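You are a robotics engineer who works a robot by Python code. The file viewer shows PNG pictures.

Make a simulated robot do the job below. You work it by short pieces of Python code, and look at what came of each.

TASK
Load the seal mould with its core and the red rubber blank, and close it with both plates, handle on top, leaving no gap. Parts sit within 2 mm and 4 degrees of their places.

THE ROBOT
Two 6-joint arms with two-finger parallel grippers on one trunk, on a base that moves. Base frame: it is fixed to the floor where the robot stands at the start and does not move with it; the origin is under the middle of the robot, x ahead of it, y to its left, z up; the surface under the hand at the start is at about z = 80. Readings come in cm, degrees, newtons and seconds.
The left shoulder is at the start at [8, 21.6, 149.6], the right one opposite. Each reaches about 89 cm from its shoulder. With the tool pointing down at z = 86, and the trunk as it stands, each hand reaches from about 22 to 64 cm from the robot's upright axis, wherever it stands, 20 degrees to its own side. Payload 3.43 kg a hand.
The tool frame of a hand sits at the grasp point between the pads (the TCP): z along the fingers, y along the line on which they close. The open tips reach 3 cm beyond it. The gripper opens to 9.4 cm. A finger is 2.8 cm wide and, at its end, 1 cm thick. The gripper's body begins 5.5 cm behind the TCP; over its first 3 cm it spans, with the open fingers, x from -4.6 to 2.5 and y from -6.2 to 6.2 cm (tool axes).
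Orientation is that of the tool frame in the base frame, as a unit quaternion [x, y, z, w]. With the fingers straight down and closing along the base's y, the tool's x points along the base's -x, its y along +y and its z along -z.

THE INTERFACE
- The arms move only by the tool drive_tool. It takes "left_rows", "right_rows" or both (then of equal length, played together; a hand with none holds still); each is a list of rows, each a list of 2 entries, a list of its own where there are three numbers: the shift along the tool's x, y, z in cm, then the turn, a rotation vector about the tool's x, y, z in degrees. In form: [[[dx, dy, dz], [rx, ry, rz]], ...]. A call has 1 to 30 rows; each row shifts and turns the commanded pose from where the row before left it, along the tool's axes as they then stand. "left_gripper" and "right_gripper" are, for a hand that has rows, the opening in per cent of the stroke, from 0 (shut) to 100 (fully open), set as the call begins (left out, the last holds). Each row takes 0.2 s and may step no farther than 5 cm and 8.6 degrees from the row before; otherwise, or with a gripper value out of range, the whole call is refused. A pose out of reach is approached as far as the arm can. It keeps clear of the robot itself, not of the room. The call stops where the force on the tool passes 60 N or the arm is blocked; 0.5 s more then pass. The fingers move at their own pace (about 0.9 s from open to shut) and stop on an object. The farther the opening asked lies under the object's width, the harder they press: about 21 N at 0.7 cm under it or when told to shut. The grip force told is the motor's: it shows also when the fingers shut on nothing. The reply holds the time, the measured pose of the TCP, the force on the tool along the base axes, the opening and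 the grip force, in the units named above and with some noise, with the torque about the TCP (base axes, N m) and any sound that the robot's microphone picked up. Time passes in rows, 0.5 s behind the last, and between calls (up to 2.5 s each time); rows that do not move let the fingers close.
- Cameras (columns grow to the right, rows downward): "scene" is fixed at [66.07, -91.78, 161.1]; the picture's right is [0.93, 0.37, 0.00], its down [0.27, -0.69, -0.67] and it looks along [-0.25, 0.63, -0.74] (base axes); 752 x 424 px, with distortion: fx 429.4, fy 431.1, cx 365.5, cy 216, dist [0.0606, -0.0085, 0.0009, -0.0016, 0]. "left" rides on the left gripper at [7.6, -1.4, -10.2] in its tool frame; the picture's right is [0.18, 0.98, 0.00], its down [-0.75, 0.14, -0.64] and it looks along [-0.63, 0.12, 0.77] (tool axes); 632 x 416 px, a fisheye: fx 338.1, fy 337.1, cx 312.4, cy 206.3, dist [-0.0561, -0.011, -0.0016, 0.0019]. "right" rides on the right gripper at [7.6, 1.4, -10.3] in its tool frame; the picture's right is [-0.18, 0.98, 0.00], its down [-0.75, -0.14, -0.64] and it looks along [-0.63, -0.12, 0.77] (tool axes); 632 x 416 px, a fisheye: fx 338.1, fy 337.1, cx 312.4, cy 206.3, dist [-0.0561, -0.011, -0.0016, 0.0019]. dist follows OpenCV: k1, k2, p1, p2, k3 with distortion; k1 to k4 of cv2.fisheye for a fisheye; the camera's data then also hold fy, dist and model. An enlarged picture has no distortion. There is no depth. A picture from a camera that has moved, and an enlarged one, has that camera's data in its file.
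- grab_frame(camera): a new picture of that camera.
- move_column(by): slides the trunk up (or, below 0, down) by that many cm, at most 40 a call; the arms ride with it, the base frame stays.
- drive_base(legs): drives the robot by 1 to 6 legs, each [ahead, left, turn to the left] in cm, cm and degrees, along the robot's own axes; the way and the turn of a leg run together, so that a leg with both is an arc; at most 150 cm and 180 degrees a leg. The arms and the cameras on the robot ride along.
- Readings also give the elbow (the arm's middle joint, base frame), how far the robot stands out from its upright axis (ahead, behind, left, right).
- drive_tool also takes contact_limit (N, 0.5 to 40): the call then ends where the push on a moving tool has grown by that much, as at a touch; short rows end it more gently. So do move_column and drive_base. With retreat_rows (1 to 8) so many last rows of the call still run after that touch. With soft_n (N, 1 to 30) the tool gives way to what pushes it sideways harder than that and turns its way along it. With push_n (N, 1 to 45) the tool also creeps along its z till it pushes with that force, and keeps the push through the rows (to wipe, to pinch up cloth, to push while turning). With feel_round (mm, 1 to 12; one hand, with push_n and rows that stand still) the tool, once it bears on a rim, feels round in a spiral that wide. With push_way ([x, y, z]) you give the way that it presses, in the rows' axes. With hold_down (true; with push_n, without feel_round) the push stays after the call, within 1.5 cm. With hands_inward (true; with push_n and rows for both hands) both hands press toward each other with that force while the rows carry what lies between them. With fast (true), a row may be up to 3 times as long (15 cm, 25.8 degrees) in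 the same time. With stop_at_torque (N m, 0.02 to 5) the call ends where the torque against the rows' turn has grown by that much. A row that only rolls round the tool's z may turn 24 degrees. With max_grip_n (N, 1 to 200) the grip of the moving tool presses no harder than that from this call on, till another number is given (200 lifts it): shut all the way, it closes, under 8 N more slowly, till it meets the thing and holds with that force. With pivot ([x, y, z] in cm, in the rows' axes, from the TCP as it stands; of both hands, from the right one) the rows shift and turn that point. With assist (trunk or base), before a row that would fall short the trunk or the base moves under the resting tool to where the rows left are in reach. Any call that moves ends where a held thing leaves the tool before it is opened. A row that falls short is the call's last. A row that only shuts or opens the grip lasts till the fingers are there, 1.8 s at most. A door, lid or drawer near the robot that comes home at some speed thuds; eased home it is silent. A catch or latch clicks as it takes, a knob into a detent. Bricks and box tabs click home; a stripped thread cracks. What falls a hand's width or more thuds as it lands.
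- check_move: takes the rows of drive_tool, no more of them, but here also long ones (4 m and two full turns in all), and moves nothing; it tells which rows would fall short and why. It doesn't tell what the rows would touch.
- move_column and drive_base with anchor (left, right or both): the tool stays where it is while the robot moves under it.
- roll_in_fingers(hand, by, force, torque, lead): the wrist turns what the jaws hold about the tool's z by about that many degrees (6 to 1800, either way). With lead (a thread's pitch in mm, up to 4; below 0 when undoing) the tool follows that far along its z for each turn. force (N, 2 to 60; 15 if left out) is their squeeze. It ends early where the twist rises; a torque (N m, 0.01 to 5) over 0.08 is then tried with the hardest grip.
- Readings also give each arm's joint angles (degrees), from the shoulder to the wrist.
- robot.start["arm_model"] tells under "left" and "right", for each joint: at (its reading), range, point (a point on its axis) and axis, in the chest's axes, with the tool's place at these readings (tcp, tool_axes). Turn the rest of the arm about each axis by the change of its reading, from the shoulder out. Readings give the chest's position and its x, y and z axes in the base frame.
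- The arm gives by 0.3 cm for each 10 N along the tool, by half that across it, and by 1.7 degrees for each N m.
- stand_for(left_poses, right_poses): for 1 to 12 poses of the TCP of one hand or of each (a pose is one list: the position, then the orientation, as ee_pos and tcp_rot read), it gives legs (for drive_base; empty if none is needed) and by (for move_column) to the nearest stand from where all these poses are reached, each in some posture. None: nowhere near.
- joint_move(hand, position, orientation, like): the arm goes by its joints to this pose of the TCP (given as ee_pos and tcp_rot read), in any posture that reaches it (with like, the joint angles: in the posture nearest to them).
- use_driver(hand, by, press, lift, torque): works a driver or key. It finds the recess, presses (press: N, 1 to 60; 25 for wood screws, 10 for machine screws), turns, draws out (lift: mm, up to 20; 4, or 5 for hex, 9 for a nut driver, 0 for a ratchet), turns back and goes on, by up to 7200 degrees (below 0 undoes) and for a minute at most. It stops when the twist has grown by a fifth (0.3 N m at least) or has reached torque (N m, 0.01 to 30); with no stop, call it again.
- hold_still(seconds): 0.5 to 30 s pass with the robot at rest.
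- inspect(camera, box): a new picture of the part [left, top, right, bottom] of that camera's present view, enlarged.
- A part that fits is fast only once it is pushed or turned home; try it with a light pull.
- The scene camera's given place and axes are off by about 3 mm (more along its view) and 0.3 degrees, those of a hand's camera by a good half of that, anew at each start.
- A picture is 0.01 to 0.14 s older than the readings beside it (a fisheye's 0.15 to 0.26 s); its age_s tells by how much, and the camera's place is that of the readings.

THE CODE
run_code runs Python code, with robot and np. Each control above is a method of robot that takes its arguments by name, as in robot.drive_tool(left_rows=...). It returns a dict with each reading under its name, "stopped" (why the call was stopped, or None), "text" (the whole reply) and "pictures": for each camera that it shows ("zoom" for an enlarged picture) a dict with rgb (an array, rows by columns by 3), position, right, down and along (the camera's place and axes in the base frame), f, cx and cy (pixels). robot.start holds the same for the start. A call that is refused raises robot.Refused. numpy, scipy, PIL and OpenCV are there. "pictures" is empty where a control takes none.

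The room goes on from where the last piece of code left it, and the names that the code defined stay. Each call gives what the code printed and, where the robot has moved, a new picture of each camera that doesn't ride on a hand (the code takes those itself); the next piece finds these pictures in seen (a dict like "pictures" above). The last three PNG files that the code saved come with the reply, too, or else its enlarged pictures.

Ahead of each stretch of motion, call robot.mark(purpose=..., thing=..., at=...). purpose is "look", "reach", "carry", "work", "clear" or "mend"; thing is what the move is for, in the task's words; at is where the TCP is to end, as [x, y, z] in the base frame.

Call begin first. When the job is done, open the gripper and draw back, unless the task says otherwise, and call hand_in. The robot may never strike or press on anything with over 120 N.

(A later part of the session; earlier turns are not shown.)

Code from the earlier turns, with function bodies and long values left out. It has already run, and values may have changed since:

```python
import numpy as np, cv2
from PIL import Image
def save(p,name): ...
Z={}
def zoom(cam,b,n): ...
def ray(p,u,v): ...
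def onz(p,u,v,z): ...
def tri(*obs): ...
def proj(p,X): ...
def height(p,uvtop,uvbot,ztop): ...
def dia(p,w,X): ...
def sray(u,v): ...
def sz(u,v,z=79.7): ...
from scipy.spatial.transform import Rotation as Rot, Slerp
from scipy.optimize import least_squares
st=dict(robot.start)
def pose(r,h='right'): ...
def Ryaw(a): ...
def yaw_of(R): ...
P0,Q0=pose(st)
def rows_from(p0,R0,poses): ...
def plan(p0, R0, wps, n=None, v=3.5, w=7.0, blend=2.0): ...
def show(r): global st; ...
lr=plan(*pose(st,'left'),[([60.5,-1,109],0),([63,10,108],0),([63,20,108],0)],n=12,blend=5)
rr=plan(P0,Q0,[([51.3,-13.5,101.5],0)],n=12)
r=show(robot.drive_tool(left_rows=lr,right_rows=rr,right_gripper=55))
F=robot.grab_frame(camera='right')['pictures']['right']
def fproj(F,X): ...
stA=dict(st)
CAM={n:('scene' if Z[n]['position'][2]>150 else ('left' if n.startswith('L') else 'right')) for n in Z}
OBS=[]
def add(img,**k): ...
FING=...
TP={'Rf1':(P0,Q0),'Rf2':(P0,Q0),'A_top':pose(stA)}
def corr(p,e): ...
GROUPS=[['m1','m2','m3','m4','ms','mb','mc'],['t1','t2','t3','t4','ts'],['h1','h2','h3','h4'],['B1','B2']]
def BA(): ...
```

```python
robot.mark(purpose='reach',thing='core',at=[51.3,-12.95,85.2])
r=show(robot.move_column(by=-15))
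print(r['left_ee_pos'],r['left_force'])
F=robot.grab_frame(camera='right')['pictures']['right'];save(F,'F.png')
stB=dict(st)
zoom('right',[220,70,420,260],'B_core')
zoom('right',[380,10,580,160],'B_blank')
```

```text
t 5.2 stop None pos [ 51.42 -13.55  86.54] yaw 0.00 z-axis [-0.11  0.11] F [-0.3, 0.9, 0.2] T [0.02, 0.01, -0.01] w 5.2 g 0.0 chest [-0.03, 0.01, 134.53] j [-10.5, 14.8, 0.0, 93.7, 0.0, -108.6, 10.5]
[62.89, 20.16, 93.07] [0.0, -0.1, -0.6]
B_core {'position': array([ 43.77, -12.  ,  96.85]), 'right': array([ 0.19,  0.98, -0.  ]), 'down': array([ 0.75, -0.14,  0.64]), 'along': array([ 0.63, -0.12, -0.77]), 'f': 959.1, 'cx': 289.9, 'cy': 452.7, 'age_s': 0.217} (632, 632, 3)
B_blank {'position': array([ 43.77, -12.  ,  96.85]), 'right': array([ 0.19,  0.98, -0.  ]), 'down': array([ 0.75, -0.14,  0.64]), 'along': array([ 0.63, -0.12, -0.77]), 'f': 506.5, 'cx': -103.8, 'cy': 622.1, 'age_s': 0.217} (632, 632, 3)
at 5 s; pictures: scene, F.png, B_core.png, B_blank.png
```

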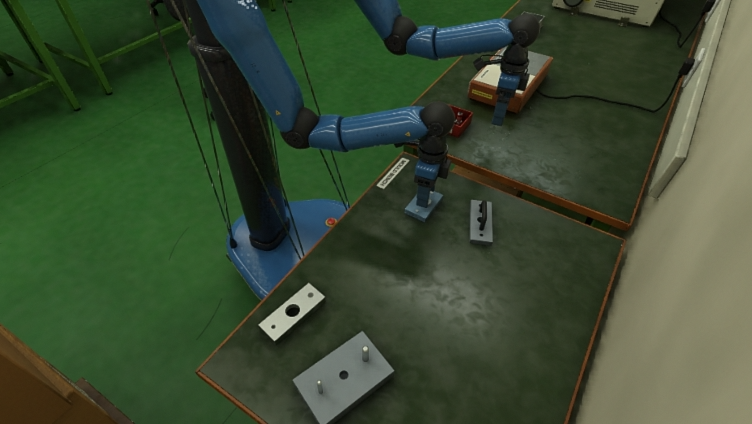

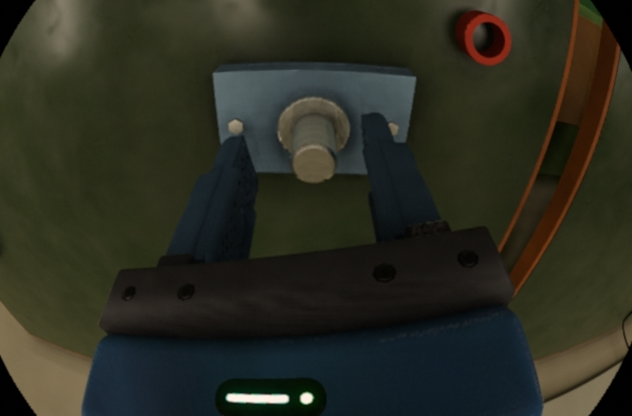

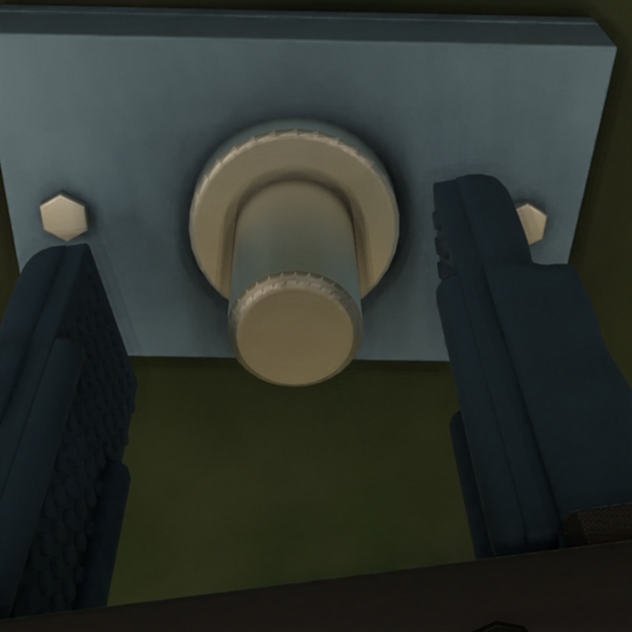

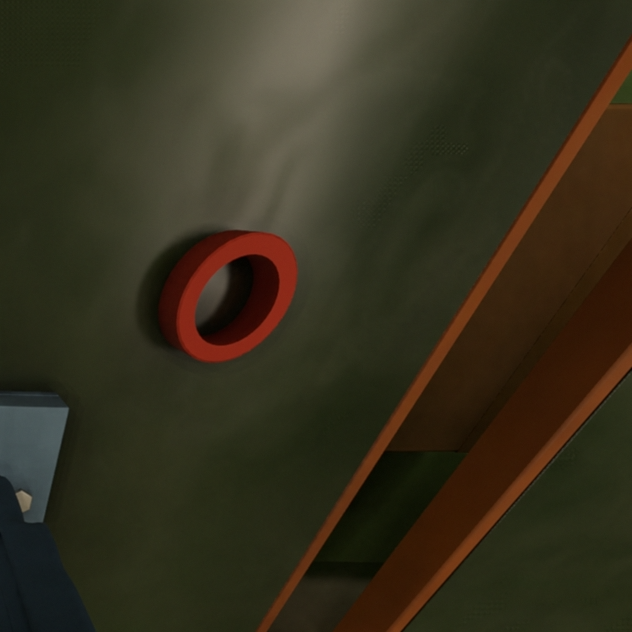

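```python
np.set_printoptions(precision=3,suppress=True)
for i in range(4):
    r=robot.grab_frame(camera='right');p=r['pictures']['right']
    print(r.get('time_s'),r.get('right_ee_pos'),r.get('right_tcp_rot'),p['position'],p['right'],p['along'])
print(r['text'])
```

```text
None None None [ 43.77 -12.    96.85] [ 0.185  0.983 -0.   ] [ 0.629 -0.119 -0.768]
None None None [ 43.77 -12.    96.85] [ 0.185  0.983 -0.   ] [ 0.629 -0.119 -0.768]
None None None [ 43.77 -12.    96.85] [ 0.185  0.983 -0.   ] [ 0.629 -0.119 -0.768]
None None None [ 43.77 -12.    96.85] [ 0.185  0.983 -0.   ] [ 0.629 -0.119 -0.768]
taken
at 5 s; pictures: none, as the robot has not moved
```

```python
def cmat(p):
    M=np.stack([p['right'],p['down'],p['along']],1);U,_,Vt=np.linalg.svd(M);return U@Vt
for n,s in (('Rf1',robot.start),('A_top',stA),('B_core',stB)):
    p,R=pose(s);print(R.inv().apply(Z[n]['position']-p),np.round(R.as_matrix().T@cmat(Z[n]),4).T.ravel())
MR=Rot.concatenate([pose(s)[1].inv()*Rot.from_matrix(cmat(Z[n])) for n,s in (('Rf1',robot.start),('A_top',stA),('B_core',stB))]).mean()
MP=np.array([7.56,1.43,-10.26])
def toolof(p):
    R=Rot.from_matrix(cmat(p))*MR.inv();return p['position']-R.apply(MP),R
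for n in ('Rf1','A_top','B_core'):
    p,R=toolof(Z[n]);print(p,yaw_of(R),np.degrees(R.as_matrix()[:2,2]))
add('B_core',ct=(295,335),b1=(64,217),h2=(616,46))
add('B_blank',bl=(237,297),h2=(69,407))
FING+= [('B_core',(87,244),-1,1,5.2),('B_core',(433,183),1,1,5.2)]
def camof(n):
    return 'scene' if Z[n]['position'][2]>150 else ('left' if n.startswith('L') else 'right')
def key(n): return tuple(np.round(Z[n]['position'],2))
def BA(verbose=True):
    names=sorted({n for _,n,_ in OBS});idx={n:i for i,n in enumerate(names)}
    X0=np.array([tri(*[(Z[i],*uv) for i,m,uv in OBS if m==n])[0] for n in names])
    cams=['scene','left','right'];imgs={o[0] for o in OBS}|{f[0] for f in FING}
    keys=sorted({key(i) for i in imgs if camof(i)=='right'});nk=len(keys);o=21+6*nk
    TPs={f[0]:toolof(Z[f[0]]) for f in FING}
    def res(x):
        E={c:x[6*i:6*i+6] for i,c in enumerate(cams)};fx,fz,fw=x[18:21];J=x[21:o].reshape(-1,6);X=x[o:].reshape(-1,3)
        C={i:corr(Z[i],E[camof(i)]+(J[keys.index(key(i))] if camof(i)=='right' else 0)) for i in imgs}
        r=[]
        for i,n,uv in OBS: r+=list((proj(C[i],X[idx[n]])[0]-uv)/1.2)
        for i,uv,s,sx,w in FING:
            p,R=TPs[i];r+=list((proj(corr(Z[i],E['right']),p+R.apply([sx*fx,s*(w/2+fw),fz]))[0]-uv)/(2.0 if sx>0 else 6))
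        r+=list(E['scene']/[.25,.25,.4,.25,.25,.25])+list(E['left']/[.15,.15,.2,.15,.15,.15])+list(E['right']/[.15,.15,.2,.15,.15,.15])
        r+=[(fx-1.35)/.08,(fz-3)/.05,fw/.05]+list((J/[.04,.04,.04,.05,.05,.05]).ravel())
        for g in GROUPS:
            z=X[[idx[n] for n in g if n in idx],2];r+=list((z-z.mean())/.02)
        return np.array(r)
    s=least_squares(res,np.r_[np.zeros(18),1.35,3,0,np.zeros(6*nk),X0.ravel()])
    sd=np.sqrt(np.diag(np.linalg.inv(s.jac.T@s.jac)))
    E={c:s.x[6*i:6*i+6] for i,c in enumerate(cams)}
    print('rms',np.sqrt(np.mean(s.fun**2)),'max',np.abs(s.fun).max(),E,s.x[18:21],'sd right',sd[12:18])
    print(s.x[21:o].reshape(-1,6))
    X={n:s.x[o+3*i:o+3+3*i] for n,i in idx.items()}
    if verbose:
        for n,i in idx.items(): print(n,X[n],sd[o+3*i:o+3+3*i])
    return E,X
E,X=BA()
def CZ(n): return corr(Z[n],E[camof(n)])
def circ(c,r,n=90):
    a=np.linspace(0,2*np.pi,n,endpoint=False);return np.array(c)+r*np.stack([np.cos(a),np.sin(a),0*a],1)
def overlay(n,curves,out=None,sc=1.5,C=None):
    im=cv2.resize(np.asarray(Z[n]['rgb']).astype(np.uint8),None,fx=sc,fy=sc,interpolation=cv2.INTER_CUBIC)
    im=(255*(im/255.)**0.7).astype(np.uint8)
    for cv_ in curves:
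        for u,v in proj(C or CZ(n),cv_): cv2.circle(im,(int(round((u+.5)*sc-.5)),int(round((v+.5)*sc-.5))),1,(0,255,255),-1)
    Image.fromarray(im).save(out or n+'_o.png')
c=X['ct']
overlay('B_core',[circ(c,0.85),circ(c-[0,0,.15],1.0),circ([c[0],c[1],81.75],1.0),circ([c[0],c[1],81.65],1.8)])
```

```text
[  7.5     1.411 -10.257] [-0.184  0.983  0.003 -0.754 -0.14  -0.642 -0.63  -0.12   0.767]
[  7.51    1.44  -10.085] [-0.184  0.983  0.002 -0.754 -0.14  -0.642 -0.631 -0.12   0.767]
[  7.671   1.571 -10.292] [-0.185  0.983  0.002 -0.754 -0.141 -0.642 -0.631 -0.12   0.767]
[ 38.016 -40.895 102.215] 0.01496619150090082 [-0.022  0.073]
[ 51.31  -13.474 101.454] 0.022133982691213465 [-0.116  0.018]
[ 51.313 -13.41   86.574] -0.036999709121695055 [-0.092  0.138]
rms 0.48416798650028625 max 1.9748546627392236 {'scene': array([ 0.106, -0.057,  0.17 ,  0.314, -0.101, -0.069]), 'left': array([ 0.134,  0.024,  0.302, -0.053,  0.106,  0.098]), 'right': array([ 0.219, -0.039, -0.178,  0.06 ,  0.195, -0.094])} [1.366 2.993 0.049] sd right [0.027 0.05  0.098 0.11  0.087 0.077]
[[ 0.02  -0.013 -0.034  0.015  0.036  0.011]
 [-0.067  0.007 -0.034  0.008 -0.027 -0.053]
 [ 0.031  0.007  0.057 -0.017  0.     0.025]]
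B1 [ 41.853 -66.881  82.23 ] [0.095 0.112 0.136]
B2 [ 50.083 -53.236  82.227] [0.094 0.08  0.136]
Ps [ 47.602 -66.879  86.558] [0.097 0.109 0.132]
b1 [ 50.404 -16.934  81.481] [0.069 0.04  0.116]
b2 [52.026 -9.08  81.489] [0.073 0.047 0.129]
bl [47.351 -3.188 81.129] [0.07  0.057 0.137]
ct [ 51.228 -13.031  85.05 ] [0.069 0.036 0.112]
h1 [ 47.291 -17.29   81.28 ] [0.068 0.042 0.117]
h2 [49.297 -7.531 81.28 ] [0.069 0.044 0.118]
h3 [55.132 -8.702 81.278] [0.076 0.046 0.118]
h4 [ 53.121 -18.498  81.28 ] [0.072 0.043 0.116]
m1 [ 29.896 -59.43   81.713] [0.087 0.097 0.14 ]
m2 [ 34.737 -61.322  81.712] [0.088 0.1   0.139]
m3 [ 39.619 -48.617  81.709] [0.081 0.07  0.139]
m4 [ 34.797 -46.746  81.712] [0.078 0.067 0.14 ]
mb [ 36.542 -49.35   81.715] [0.08  0.072 0.14 ]
mc [ 34.723 -54.03   81.71 ] [0.083 0.082 0.14 ]
ms [ 32.949 -58.684  81.714] [0.086 0.094 0.14 ]
t1 [ 65.011 -20.75   81.021] [0.086 0.057 0.117]
t2 [ 70.081 -19.735  81.03 ] [0.094 0.06  0.117]
t3 [67.324 -6.37  81.02 ] [0.092 0.075 0.119]
t4 [62.253 -7.421 81.018] [0.085 0.071 0.119]
ts [ 67.184 -18.505  81.023] [0.089 0.057 0.117]
at 5 s; pictures: B_core_o.png
```

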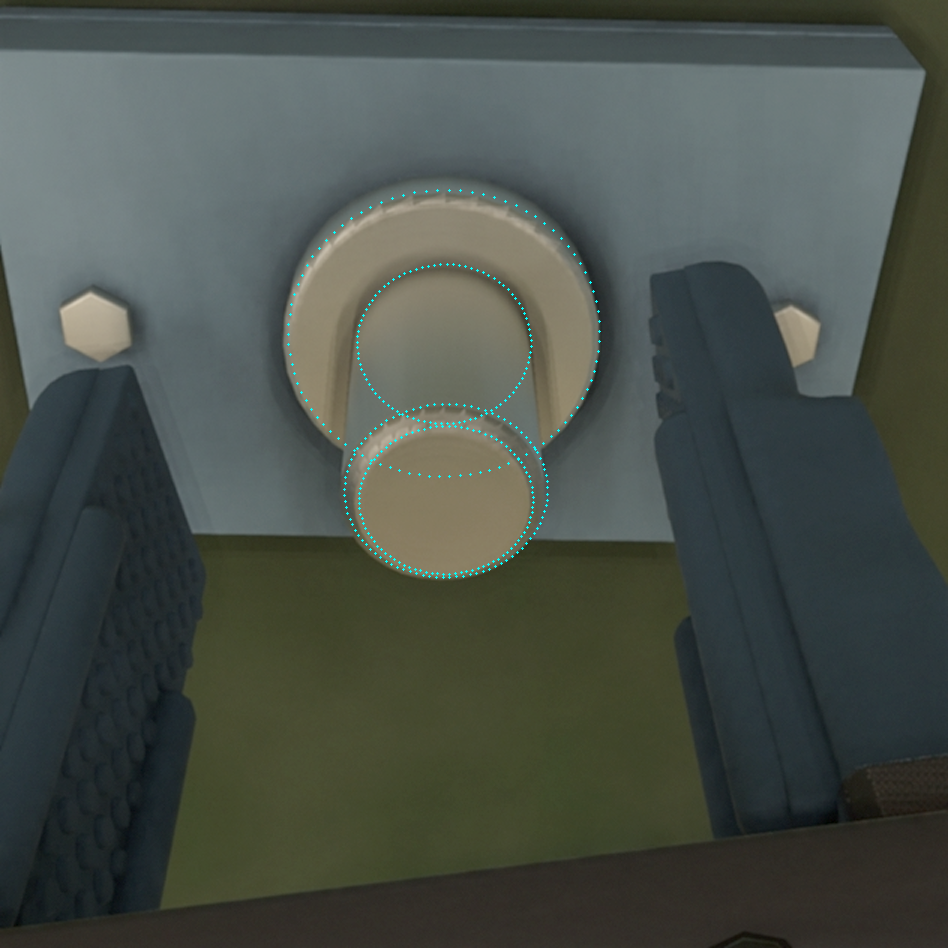

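```python
CMD=[np.array([51.32,-13.46,86.53]),Ryaw(0)]   # my estimate of the commanded pose
def go(wps,n=None,grip=None,v=3.5,w=7.0,blend=2.0,extra=0,check=False,**k):
    rows=plan(CMD[0],CMD[1],wps,n=n,v=v,w=w,blend=blend)+[[[0,0,0],[0,0,0]]]*extra
    if check:
        print(len(rows),robot.check_move(right_rows=rows)['text']);return rows
    if grip is not None: k['right_gripper']=grip
    r=robot.drive_tool(right_rows=rows,**k);show(r)
    if r['stopped']: print(r['text']);CMD[0],CMD[1]=pose(r)[0],(wps[-1][1] if isinstance(wps[-1][1],Rot) else Ryaw(wps[-1][1]))
    else: CMD[0]=np.array(wps[-1][0],float);CMD[1]=wps[-1][1] if isinstance(wps[-1][1],Rot) else Ryaw(wps[-1][1])
    return r
def grip(g,n=1,**k):
    return show(robot.drive_tool(right_rows=[[[0,0,0],[0,0,0]]]*n,right_gripper=g,**k))
go([([51.26,-13.08,85.3],0)],n=3)
r=grip(0)
zoom('right',[220,70,420,260],'C_core')
print(toolof(Z['C_core'])[0])
```

```text
t 6.2 stop None pos [ 51.4  -13.19  85.27] yaw 0.00 z-axis [-0.11  0.11] F [-0.5, 0.0, -1.3] T [0.0, 0.01, -0.01] w 5.2 g 0.1 chest [0.02, 0.01, 134.52] j [-11.0, 14.5, 0.0, 91.9, 0.0, -106.5, 11.0]
t 7.2 stop None pos [ 51.43 -13.18  85.46] yaw -0.00 z-axis [-0.23  0.  ] F [-0.4, 0.1, 0.6] T [0.03, 0.0, 0.02] w 1.96 g 20.9 chest [-0.0, 0.02, 134.53] j [-11.0, 14.5, 0.0, 92.0, 0.1, -106.6, 11.0]
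C_core {'position': array([ 43.68, -11.82,  95.64]), 'right': array([0.185, 0.983, 0.   ]), 'down': array([ 0.756, -0.142,  0.639]), 'along': array([ 0.628, -0.118, -0.769]), 'f': 959.1, 'cx': 289.9, 'cy': 452.7, 'age_s': 0.2} (632, 632, 3)
[ 51.209 -13.221  85.353]
at 7 s; pictures: scene, C_core.png
```

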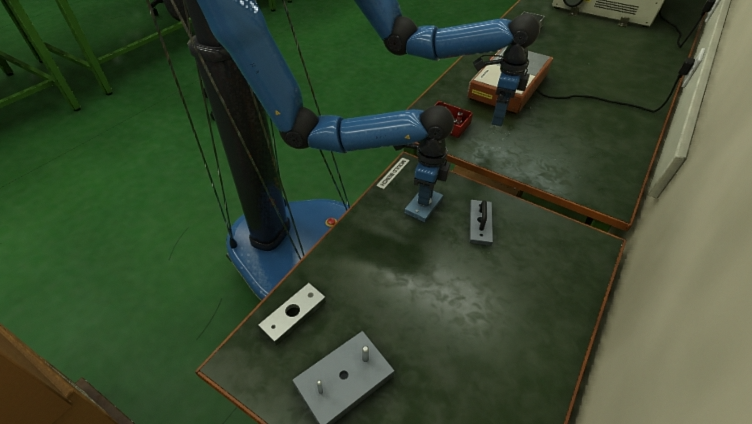

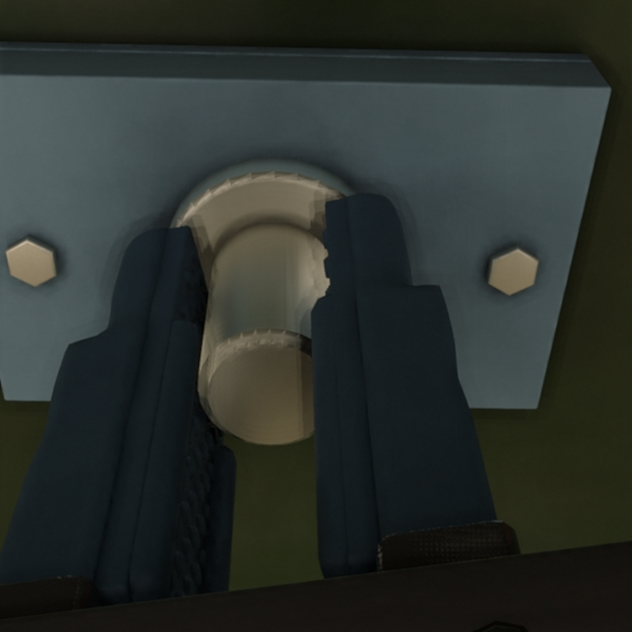

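```python
H=onz(CZ('base'),370.5,224.5,82.23);print('hole',H)
robot.mark(purpose='carry',thing='core',at=[float(H[0]),float(H[1]),86.3])
go([([51.26,-13.08,89.3],0)],n=5)
zoom('scene',[398,165,458,225],'S_coreup')
zoom('right',[220,70,420,260],'D_core')
```

```text
hole [ 50.198 -62.642  82.23 ]
t 8.6 stop None pos [ 51.35 -13.2   89.5 ] yaw -0.00 z-axis [-0.23  0.  ] F [0.0, -0.2, -1.1] T [0.0, 0.0, -0.01] w 1.96 g 21.5 chest [0.02, 0.01, 134.52] j [-10.9, 16.0, 0.0, 97.3, 0.0, -113.4, 10.9]
S_coreup {'position': array([ 66.07, -91.78, 161.1 ]), 'right': array([0.93 , 0.368, 0.   ]), 'down': array([ 0.272, -0.687, -0.674]), 'along': array([-0.248,  0.626, -0.739]), 'f': 3024.8, 'cx': -63.8, 'cy': 357.5, 'age_s': 0.078} (421, 752, 3)
D_core {'position': array([ 43.79, -11.64,  99.71]), 'right': array([0.185, 0.983, 0.001]), 'down': array([ 0.755, -0.143,  0.639]), 'along': array([ 0.628, -0.118, -0.769]), 'f': 959.1, 'cx': 289.9, 'cy': 452.7, 'age_s': 0.197} (632, 632, 3)
at 9 s; pictures: scene, S_coreup.png, D_core.png
```

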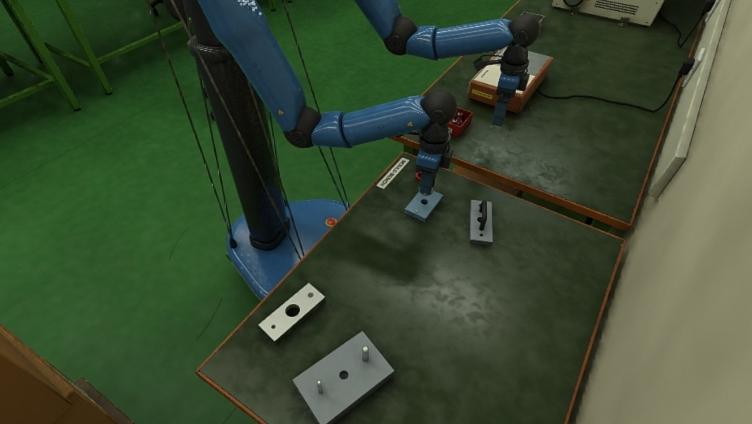

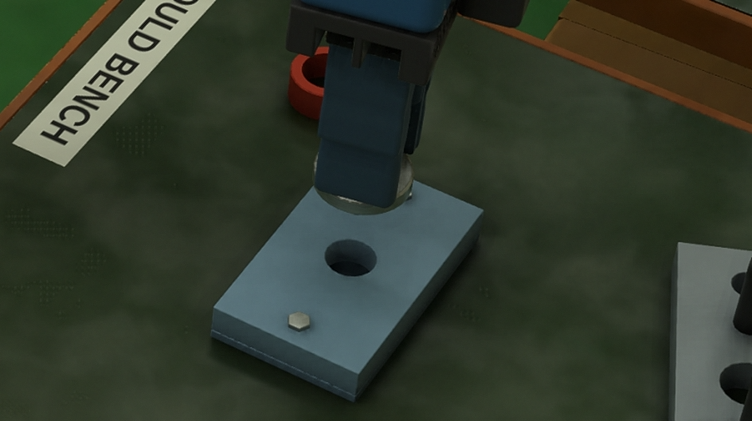

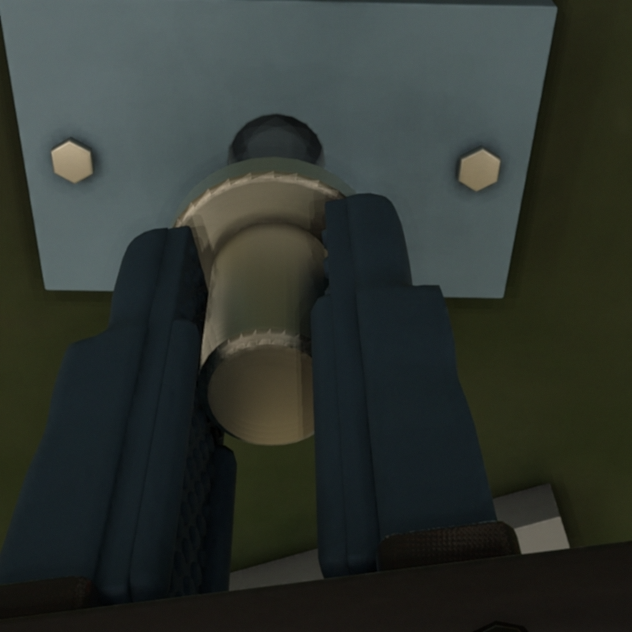

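```python
wp=[([52,-30,89.6],0),([51,-50,93.3],0),([50.25,-62.7,93.3],0)]
rows=go(wp,check=True,blend=5)
```

```text
20 every row is in reach
at 9 s; pictures: scene
```

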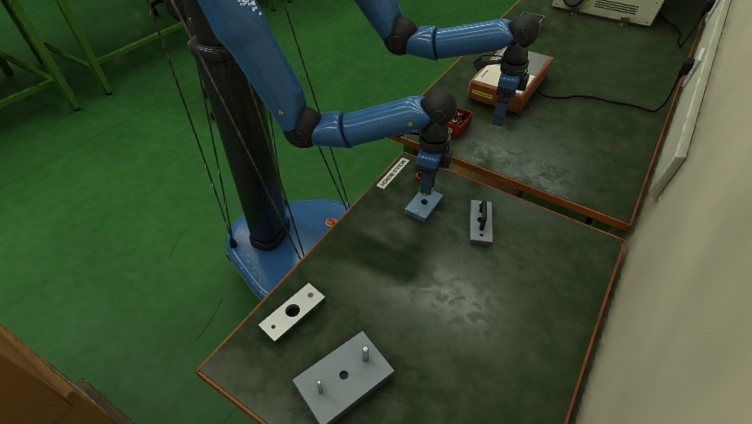

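```python
go(wp,blend=5)
F=robot.grab_frame(camera='right')['pictures']['right'];save(F,'F.png')
zoom('right',[220,70,420,260],'E_core')
zoom('right',[170,10,470,230],'E_base')
print(toolof(Z['E_core'])[0])
```

```text
t 12.9 stop None pos [ 50.16 -62.77  93.47] yaw -0.11 z-axis [-0.   -0.23] F [-0.4, -0.2, -1.0] T [0.03, 0.04, -0.01] w 1.96 g 21.1 chest [0.02, -0.03, 134.52] j [44.3, 42.4, 0.0, 60.8, -0.1, -103.1, -44.3]
E_core {'position': array([ 42.66, -61.32, 103.6 ]), 'right': array([ 0.183,  0.983, -0.002]), 'down': array([ 0.753, -0.139,  0.643]), 'along': array([ 0.632, -0.119, -0.766]), 'f': 959.1, 'cx': 289.9, 'cy': 452.7, 'age_s': 0.223} (632, 632, 3)
E_base {'position': array([ 42.66, -61.32, 103.6 ]), 'right': array([ 0.183,  0.983, -0.002]), 'down': array([ 0.753, -0.139,  0.643]), 'along': array([ 0.632, -0.119, -0.766]), 'f': 548.7, 'cx': 295.9, 'cy': 504.4, 'age_s': 0.223} (632, 632, 3)
[ 50.234 -62.736  93.348]
at 13 s; pictures: scene, F.png, E_core.png, E_base.png
```

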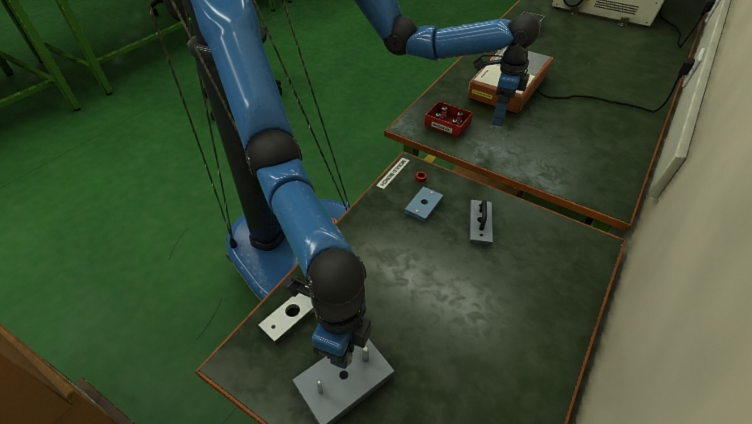

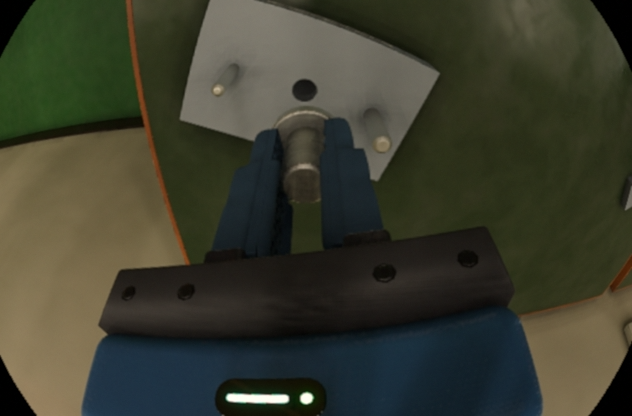

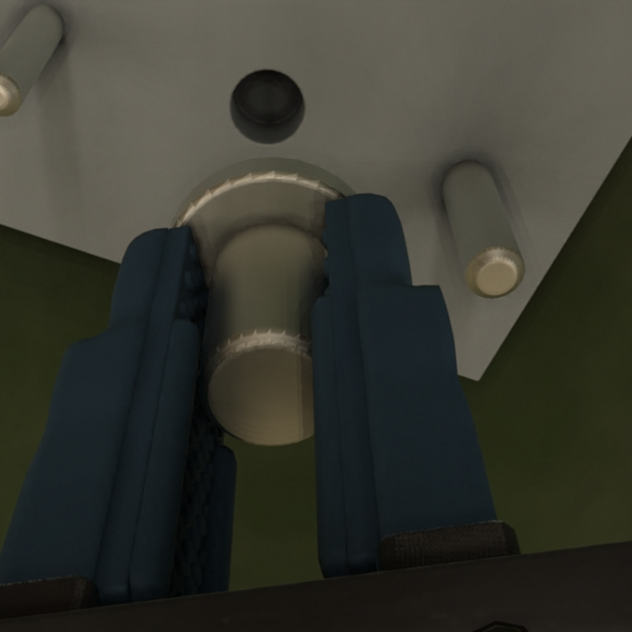

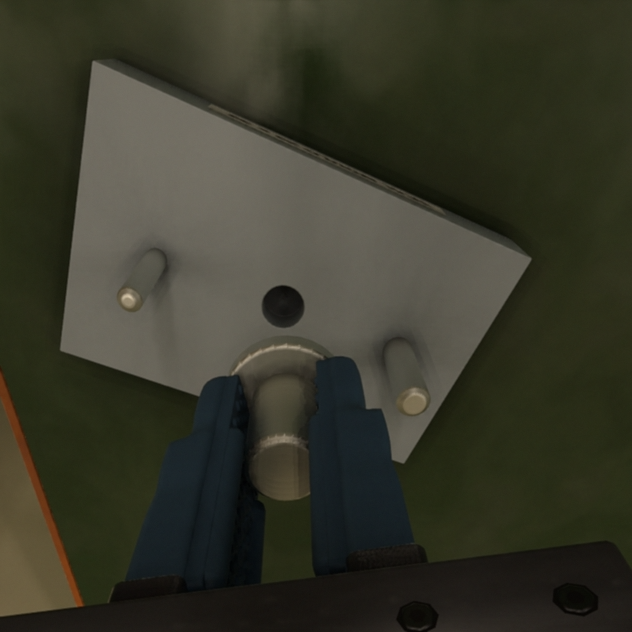

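```python
add('E_base',B1=(93,61),B2=(532,259),B3=(404,463),B4=(60,350),Ps=(128,299),Pb=(414,402),H=(283,306))
add('E_core',Pb=(497,275),H=(267.5,106),B3=(479,380))
add('base',B3=(578,208),Pb=(459,117),H=(370.5,224.5))
add('base2',Ps=(206,303),Pb=(510,87),H=(368,260.5),B1=(32,289),B3=(700,233))
add('C_core',b1=(32,262),b2=(513,271),h2=(611,88),h3=(537,408),h4=(4,400))
add('D_core',b1=(72,161),b2=(479,170),h3=(503,297),h4=(45,289),h2=(557,7))
GROUPS[3]=['B1','B2','B3','B4','H']
_tri=tri
def tri(*obs):
    if len({tuple(o[0]['position']) for o in obs})==1: return onz(obs[0][0],obs[0][1],obs[0][2],82.0),[0]
    return _tri(*obs)
import inspect as _i
def BA(verbose=True):
    global JIT
    names=sorted({n for _,n,_ in OBS});idx={n:i for i,n in enumerate(names)}
    X0=np.array([tri(*[(Z[i],*uv) for i,m,uv in OBS if m==n])[0] for n in names])
    cams=['scene','left','right'];imgs={o[0] for o in OBS}|{f[0] for f in FING}
    keys=sorted({key(i) for i in imgs if camof(i)=='right'});nk=len(keys);o=21+6*nk
    TPs={f[0]:toolof(Z[f[0]]) for f in FING}
    def res(x):
        E={c:x[6*i:6*i+6] for i,c in enumerate(cams)};fx,fz,fw=x[18:21];J=x[21:o].reshape(-1,6);X=x[o:].reshape(-1,3)
        C={i:corr(Z[i],E[camof(i)]+(J[keys.index(key(i))] if camof(i)=='right' else 0)) for i in imgs}
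        r=[]
        for i,n,uv in OBS: r+=list((proj(C[i],X[idx[n]])[0]-uv)/1.2)
        for i,uv,s,sx,w in FING:
            p,R=TPs[i];r+=list((proj(corr(Z[i],E['right']),p+R.apply([sx*fx,s*(w/2+fw),fz]))[0]-uv)/(2.0 if sx>0 else 6))
        r+=list(E['scene']/[.25,.25,.4,.25,.25,.25])+list(E['left']/[.15,.15,.2,.15,.15,.15])+list(E['right']/[.15,.15,.2,.15,.15,.15])
        r+=[(fx-1.35)/.08,(fz-3)/.05,fw/.05]+list((J/[.05,.05,.05,.05,.05,.05]).ravel())
        for g in GROUPS:
            z=X[[idx[n] for n in g if n in idx],2];r+=list((z-z.mean())/.02)
        return np.array(r)
    s=least_squares(res,np.r_[np.zeros(18),1.35,3,0,np.zeros(6*nk),X0.ravel()])
    sd=np.sqrt(np.diag(np.linalg.inv(s.jac.T@s.jac)))
    E={c:s.x[6*i:6*i+6] for i,c in enumerate(cams)}
    print('rms',np.sqrt(np.mean(s.fun**2)),'max',np.abs(s.fun).max(),E,s.x[18:21],'sd right',sd[12:18])
    JIT=dict(zip(keys,s.x[21:o].reshape(-1,6)))
    X={n:s.x[o+3*i:o+3+3*i] for n,i in idx.items()}
    if verbose:
        for n,i in idx.items():
            if verbose is True or n[0] in verbose: print(n,X[n],sd[o+3*i:o+3+3*i])
    return E,X
def CZ(n): return corr(Z[n],E[camof(n)]+JIT.get(key(n),0))
def tool(n): return toolof(corr(Z[n],JIT.get(key(n),np.zeros(6))))
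E,X=BA()
for n in ['B_core','C_core','D_core','E_core']: print(n,tool(n)[0],yaw_of(tool(n)[1]),np.degrees(tool(n)[1].as_matrix()[:2,2]))
pc,Rc=tool('C_core');pe,Re=tool('E_core')
hb=np.array([X['ct'][0],X['ct'][1],X['h1'][2]])
off=Rc.inv().apply(hb-pc);print('flange bottom in tool',off)
print('needed shift',X['H']-(pe+Re.apply(off)))
print('pins',np.linalg.norm((X['Pb']-X['Ps'])[:2]),(X['Pb']+X['Ps'])/2)
c=X['ct']
overlay('C_core',[circ(c,0.85),circ(c-[0,0,.15],1.0),circ([c[0],c[1],hb[2]+.58],1.0),circ(hb,1.8)])
overlay('E_core',[circ(X['H'],0.85),circ(X['Pb'],0.4),circ(X['Pb']*[1,1,0]+[0,0,X['H'][2]],0.6),circ(X['Ps']*[1,1,0]+[0,0,X['H'][2]],0.4)])
```

```text
rms 0.5615799990769103 max 2.7277586103080873 {'scene': array([ 0.02 ,  0.104, -0.258,  0.328, -0.077, -0.084]), 'left': array([ 0.07 ,  0.077,  0.259, -0.087,  0.051,  0.084]), 'right': array([ 0.251, -0.058, -0.168,  0.01 ,  0.077, -0.102])} [1.367 2.997 0.047] sd right [0.025 0.048 0.098 0.101 0.08  0.065]
B1 [ 41.834 -67.154  82.14 ] [0.075 0.062 0.116]
B2 [ 50.156 -53.451  82.134] [0.074 0.052 0.116]
B3 [ 58.698 -58.673  82.135] [0.081 0.055 0.116]
B4 [ 50.358 -72.367  82.136] [0.093 0.091 0.117]
H [ 50.239 -62.909  82.135] [0.075 0.055 0.117]
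Pb [ 52.829 -58.619  86.585] [0.074 0.051 0.116]
Ps [ 47.612 -67.169  86.514] [0.074 0.061 0.115]
b1 [ 50.444 -17.035  81.422] [0.064 0.034 0.106]
b2 [52.083 -9.158 81.423] [0.068 0.036 0.114]
bl [47.4   -3.242 81.063] [0.066 0.05  0.128]
ct [ 51.279 -13.105  84.996] [0.065 0.032 0.106]
h1 [ 47.323 -17.387  81.238] [0.064 0.037 0.106]
h2 [49.344 -7.588 81.236] [0.064 0.036 0.107]
h3 [55.201 -8.787 81.24 ] [0.07  0.036 0.106]
h4 [ 53.173 -18.62   81.245] [0.066 0.036 0.104]
m1 [ 29.825 -59.662  81.57 ] [0.077 0.064 0.121]
m2 [ 34.696 -61.571  81.571] [0.077 0.065 0.12 ]
m3 [ 39.618 -48.788  81.567] [0.073 0.052 0.12 ]
m4 [ 34.772 -46.898  81.568] [0.071 0.051 0.12 ]
mb [ 36.524 -49.522  81.572] [0.072 0.053 0.12 ]
mc [ 34.69  -54.231  81.568] [0.074 0.057 0.12 ]
ms [ 32.899 -58.914  81.572] [0.076 0.062 0.12 ]
t1 [ 65.111 -20.882  80.983] [0.074 0.05  0.107]
t2 [ 70.198 -19.866  80.993] [0.08  0.053 0.107]
t3 [67.434 -6.457 80.984] [0.08  0.069 0.109]
t4 [62.346 -7.51  80.981] [0.075 0.066 0.109]
ts [ 67.291 -18.631  80.986] [0.077 0.051 0.107]
B_core [ 51.385 -13.454  86.54 ] -0.07236683061069879 [-0.07   0.134]
C_core [ 51.224 -13.075  85.352] 0.012853418130999203 [-0.17   0.208]
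D_core [ 51.3   -13.094  89.318] -0.017788193964609466 [-0.167  0.187]
E_core [ 50.255 -62.643  93.335] 0.08883685006585083 [0.069 0.046]
flange bottom in tool [-0.067 -0.045  4.114]
needed shift [-0.088 -0.224 -7.086]
pins 10.016164947721652 [ 50.22  -62.894  86.55 ]
at 13 s; pictures: C_core_o.png, E_core_o.png
```

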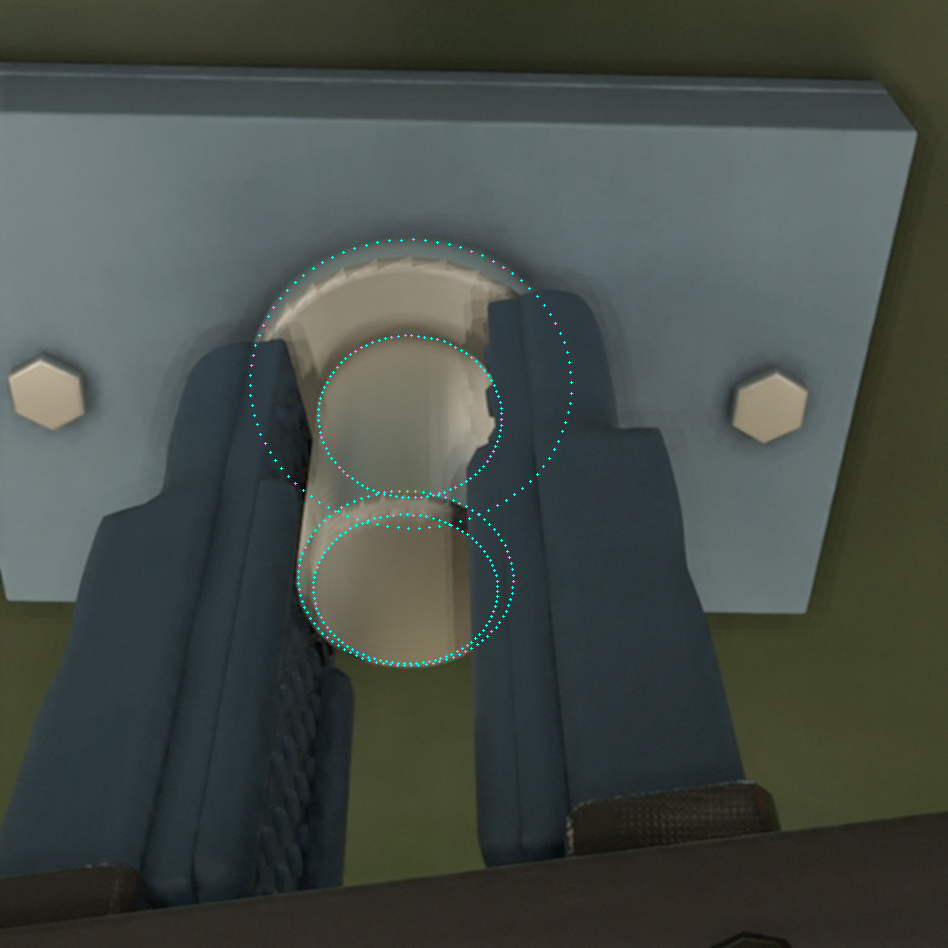

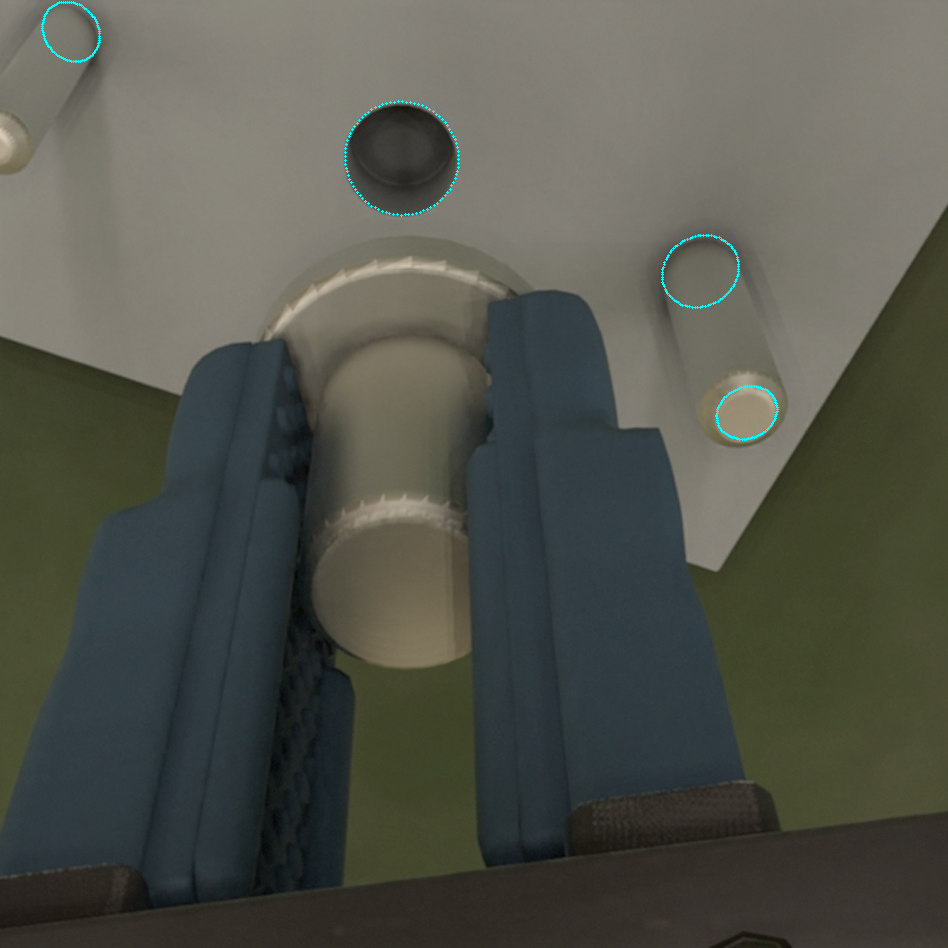

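```python
seat=CMD[0]+np.array([-0.07,-0.22,-7.09])
go([(seat+[0,0,1.9],0)],n=6)
zoom('right',[170,30,470,250],'G_base')
print(toolof(Z['G_base'])[0])
```

```text
t 14.6 stop None pos [ 50.17 -63.09  88.26] yaw -0.11 z-axis [-0.   -0.23] F [-0.6, -0.4, -1.2] T [0.01, 0.03, 0.03] w 1.96 g 21.1 chest [0.02, -0.02, 134.52] j [44.5, 42.3, 0.0, 51.7, -0.2, -93.8, -44.5]
G_base {'position': array([ 42.53, -61.52,  98.52]), 'right': array([ 0.186,  0.983, -0.004]), 'down': array([ 0.753, -0.14 ,  0.644]), 'along': array([ 0.632, -0.123, -0.765]), 'f': 570.4, 'cx': 296.2, 'cy': 463.4, 'age_s': 0.22} (632, 632, 3)
[ 50.106 -62.985  88.277]
at 15 s; pictures: scene, G_base.png
```

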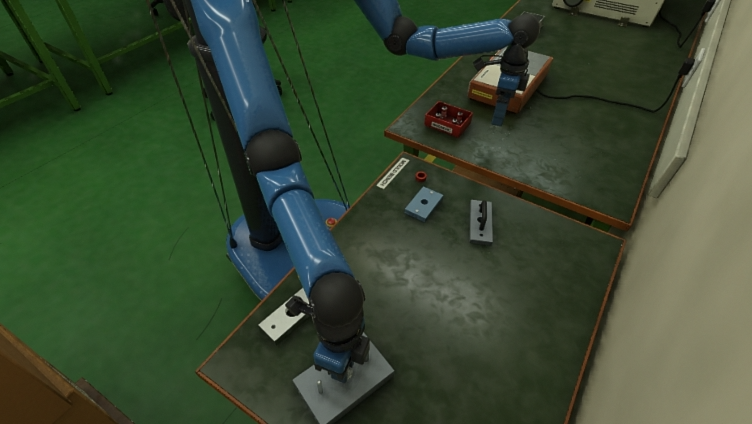

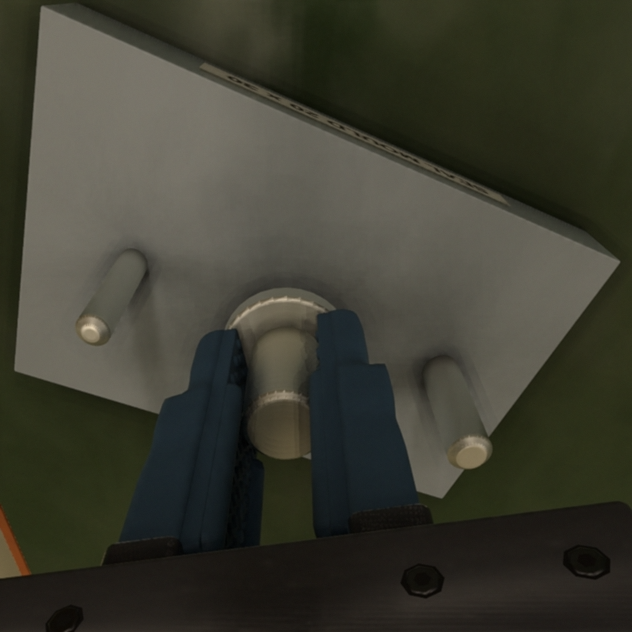

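```python
add('G_base',B1=(41,7),B2=(621,262),B3=(443,498),B4=(14,371),Ps=(90,333),Pb=(471,456))
E,X=BA('BHP')
def pnp(n,pts):
    def res(j):
        C=corr(Z[n],E['right']+j)
        return np.r_[np.concatenate([(proj(C,X[k])[0]-np.array(uv))/1.2 for k,uv in pts.items()]),j/[.1,.1,.1,.08,.08,.08]]
    s=least_squares(res,np.zeros(6));JIT[key(n)]=s.x;print('pnp',s.x,np.abs(s.fun).max());return tool(n)
pc,Rc=tool('C_core');pe,Re=tool('G_base')
hb=np.array([X['ct'][0],X['ct'][1],X['h1'][2]]);off=Rc.inv().apply(hb-pc)
print(pe,off,'needed',X['H']-(pe+Re.apply(off)))
```

```text
rms 0.5911883654684902 max 2.848868867592731 {'scene': array([-0.011, -0.008, -0.079,  0.3  , -0.057, -0.04 ]), 'left': array([ 0.064,  0.057,  0.275, -0.074,  0.044,  0.093]), 'right': array([ 0.257, -0.061, -0.163, -0.004,  0.059, -0.114])} [1.365 2.996 0.046] sd right [0.025 0.047 0.098 0.096 0.077 0.061]
B1 [ 41.804 -67.058  82.266] [0.067 0.049 0.109]
B2 [ 50.125 -53.394  82.263] [0.068 0.042 0.109]
B3 [ 58.634 -58.611  82.261] [0.075 0.044 0.109]
B4 [ 50.312 -72.276  82.263] [0.079 0.069 0.11 ]
H [ 50.196 -62.838  82.263] [0.069 0.045 0.11 ]
Pb [ 52.779 -58.561  86.703] [0.069 0.041 0.108]
Ps [ 47.576 -67.09   86.647] [0.067 0.048 0.107]
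[ 50.138 -63.054  88.18 ] [-0.051 -0.04   4.08 ] needed [ 0.     0.268 -1.838]
at 15 s; pictures: none, as the robot has not moved
```

```python
for n in ['E_core','G_base']: print(n,tool(n)[0],yaw_of(tool(n)[1]),np.degrees(tool(n)[1].as_matrix()[:2,2]),JIT[key(n)])
pe,Re=tool('E_core');print('E needed',X['H']-(pe+Re.apply(off)))
zoom('right',[220,70,420,260],'G_core')
H=X['H'];zb=H[2]+1.84
overlay('G_core',[circ([H[0],H[1],zb],1.8),circ([H[0],H[1],zb+.58],1.0),circ([H[0],H[1],zb+3.76],.85)])
overlay('G_base',[np.array([X[k] for k in ['B1','B2','B3','B4','Ps','Pb']]),circ(X['Pb'],0.4),circ(X['Pb']*[1,1,0]+[0,0,H[2]],0.6),circ(X['Ps']*[1,1,0]+[0,0,H[2]],0.4)])
```

```text
E_core [ 50.235 -62.581  93.388] 0.09010524049636974 [0.068 0.068] [ 0.142  0.006 -0.048  0.009  0.043  0.016]
G_base [ 50.138 -63.054  88.18 ] -0.08755742743685731 [ 0.098 -0.155] [-0.057 -0.029  0.102 -0.    -0.02  -0.014]
E needed [-0.095 -0.222 -7.045]
G_core {'position': array([ 42.53, -61.52,  98.52]), 'right': array([ 0.186,  0.983, -0.004]), 'down': array([ 0.753, -0.14 ,  0.644]), 'along': array([ 0.632, -0.123, -0.765]), 'f': 959.1, 'cx': 289.9, 'cy': 452.7, 'age_s': 0.22} (632, 632, 3)
at 15 s; pictures: G_core.png, G_core_o.png, G_base_o.png
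```

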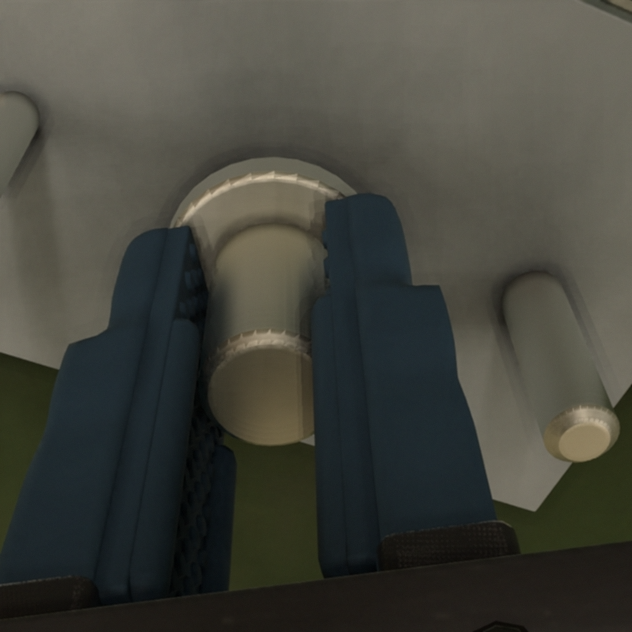

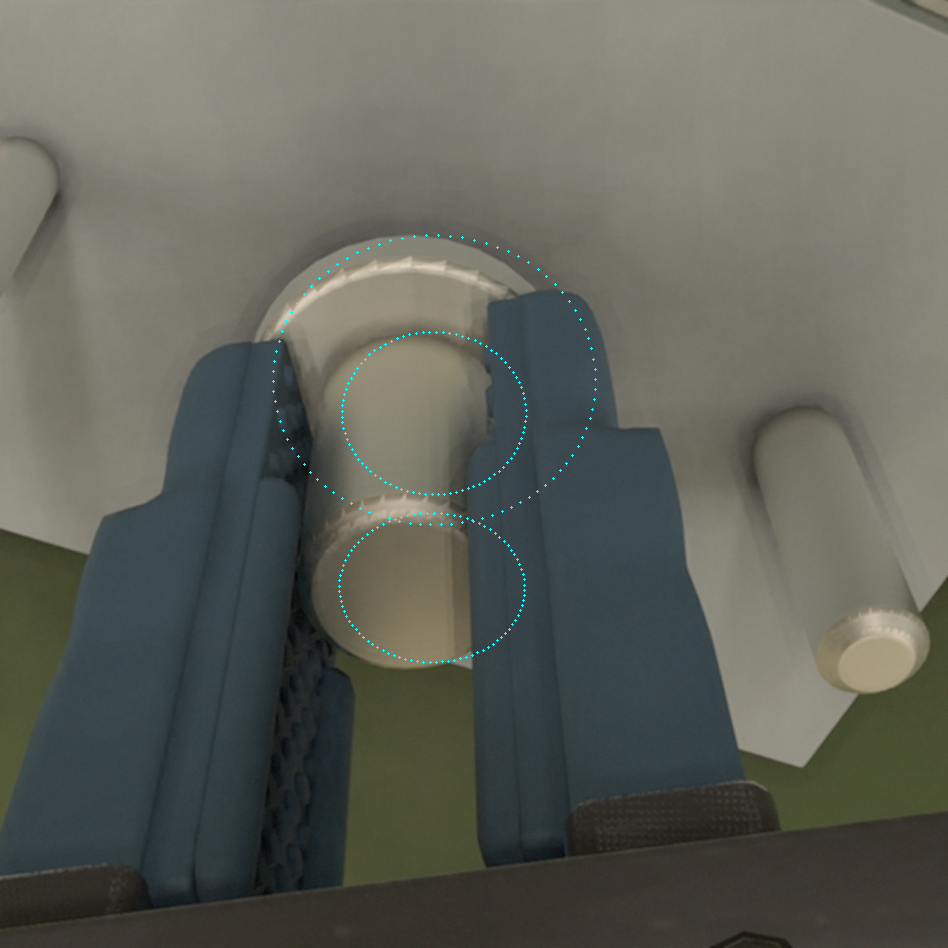

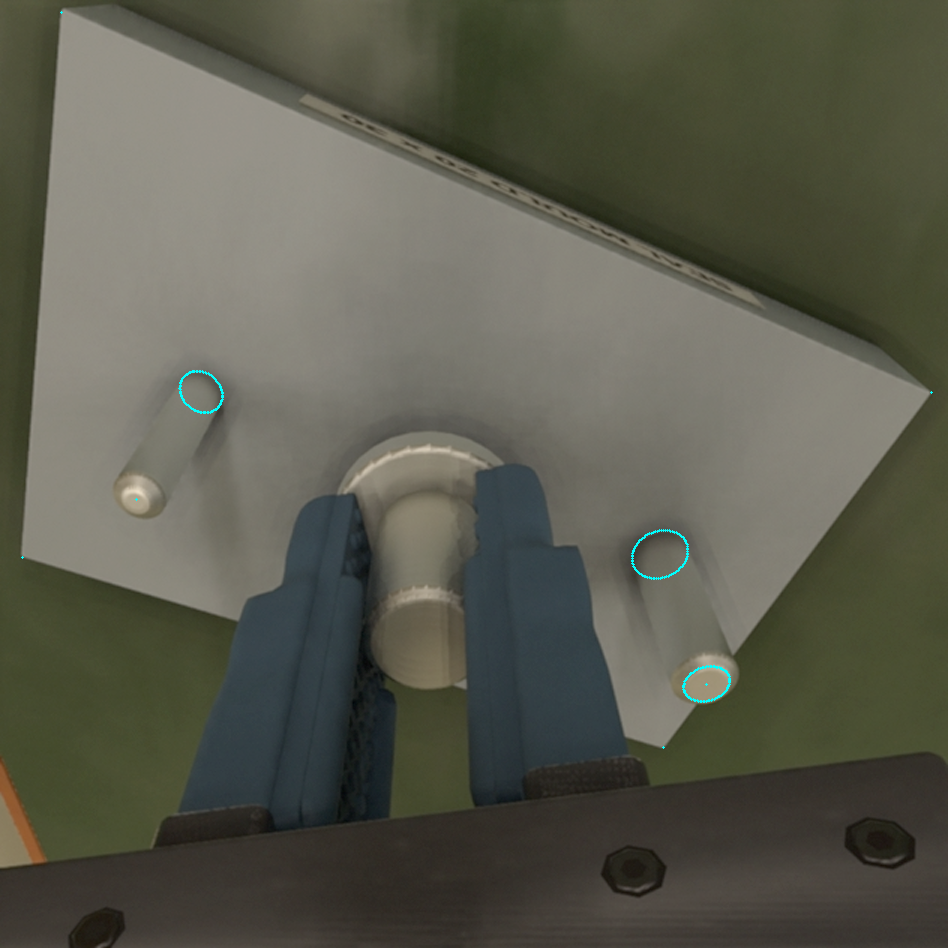

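```python
seat=CMD[0]+np.array([0.01,0.27,-1.84])
go([(seat+[0,0,1.55],0)],n=2,extra=2)
zoom('right',[170,30,470,250],'G2_base')
def refine(n,uv,ref,uvref,R=12):
    # track a feature patch from picture ref into picture n
    a=cv2.cvtColor(np.asarray(Z[ref]['rgb']).astype(np.uint8),cv2.COLOR_RGB2GRAY).astype(np.float32)
    b=cv2.cvtColor(np.asarray(Z[n]['rgb']).astype(np.uint8),cv2.COLOR_RGB2GRAY).astype(np.float32)
    t=cv2.getRectSubPix(a,(2*R+1,2*R+1),tuple(map(float,uvref)));w=cv2.getRectSubPix(b,(2*R+31,2*R+31),tuple(map(float,uv)))
    m=cv2.resize(cv2.matchTemplate(w,t,cv2.TM_CCOEFF_NORMED),None,fx=5,fy=5,interpolation=cv2.INTER_CUBIC)
    j,i=np.unravel_index(m.argmax(),m.shape)
    return np.array(uv)+[(i+.5)/5-.5-15,(j+.5)/5-.5-15],m.max()
pts={}
for i,k,uv in OBS:
    if i=='G_base':
        q,sc=refine('G2_base',proj(CZ('G2_base'),X[k])[0],'G_base',uv);print(k,q,sc)
        if sc>0.85: pts[k]=q
pe,Re=pnp('G2_base',pts)
print(pe,'needed',X['H']-(pe+Re.apply(off)))
```

```text
t 15.5 stop None pos [ 50.25 -62.8   87.96] yaw -0.11 z-axis [-0.   -0.23] F [0.6, -0.9, -0.9] T [-0.01, -0.01, -0.01] w 1.96 g 21.2 chest [0.02, -0.03, 134.52] j [44.3, 41.9, 0.0, 51.8, -0.2, -93.5, -44.3]
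G2_base {'position': array([ 42.42, -61.25,  98.15]), 'right': array([ 0.185,  0.983, -0.005]), 'down': array([ 0.754, -0.138,  0.642]), 'along': array([ 0.63 , -0.122, -0.766]), 'f': 570.4, 'cx': 296.2, 'cy': 463.4, 'age_s': 0.218} (632, 632, 3)
B1 [27.817  9.378] 0.9997471
B2 [617.322 266.897] 1.0014602
B3 [438.909 503.441] 0.99268085
B4 [  4.67  376.001] 0.99849623
Ps [ 77.523 340.104] 0.996772
Pb [465.158 463.666] 0.9945556
pnp [-0.091  0.131  0.137 -0.041 -0.031  0.01 ] 1.3651706982348555
[ 50.153 -62.844  87.879] needed [-0.01   0.061 -1.537]
at 16 s; pictures: scene, G2_base.png
```

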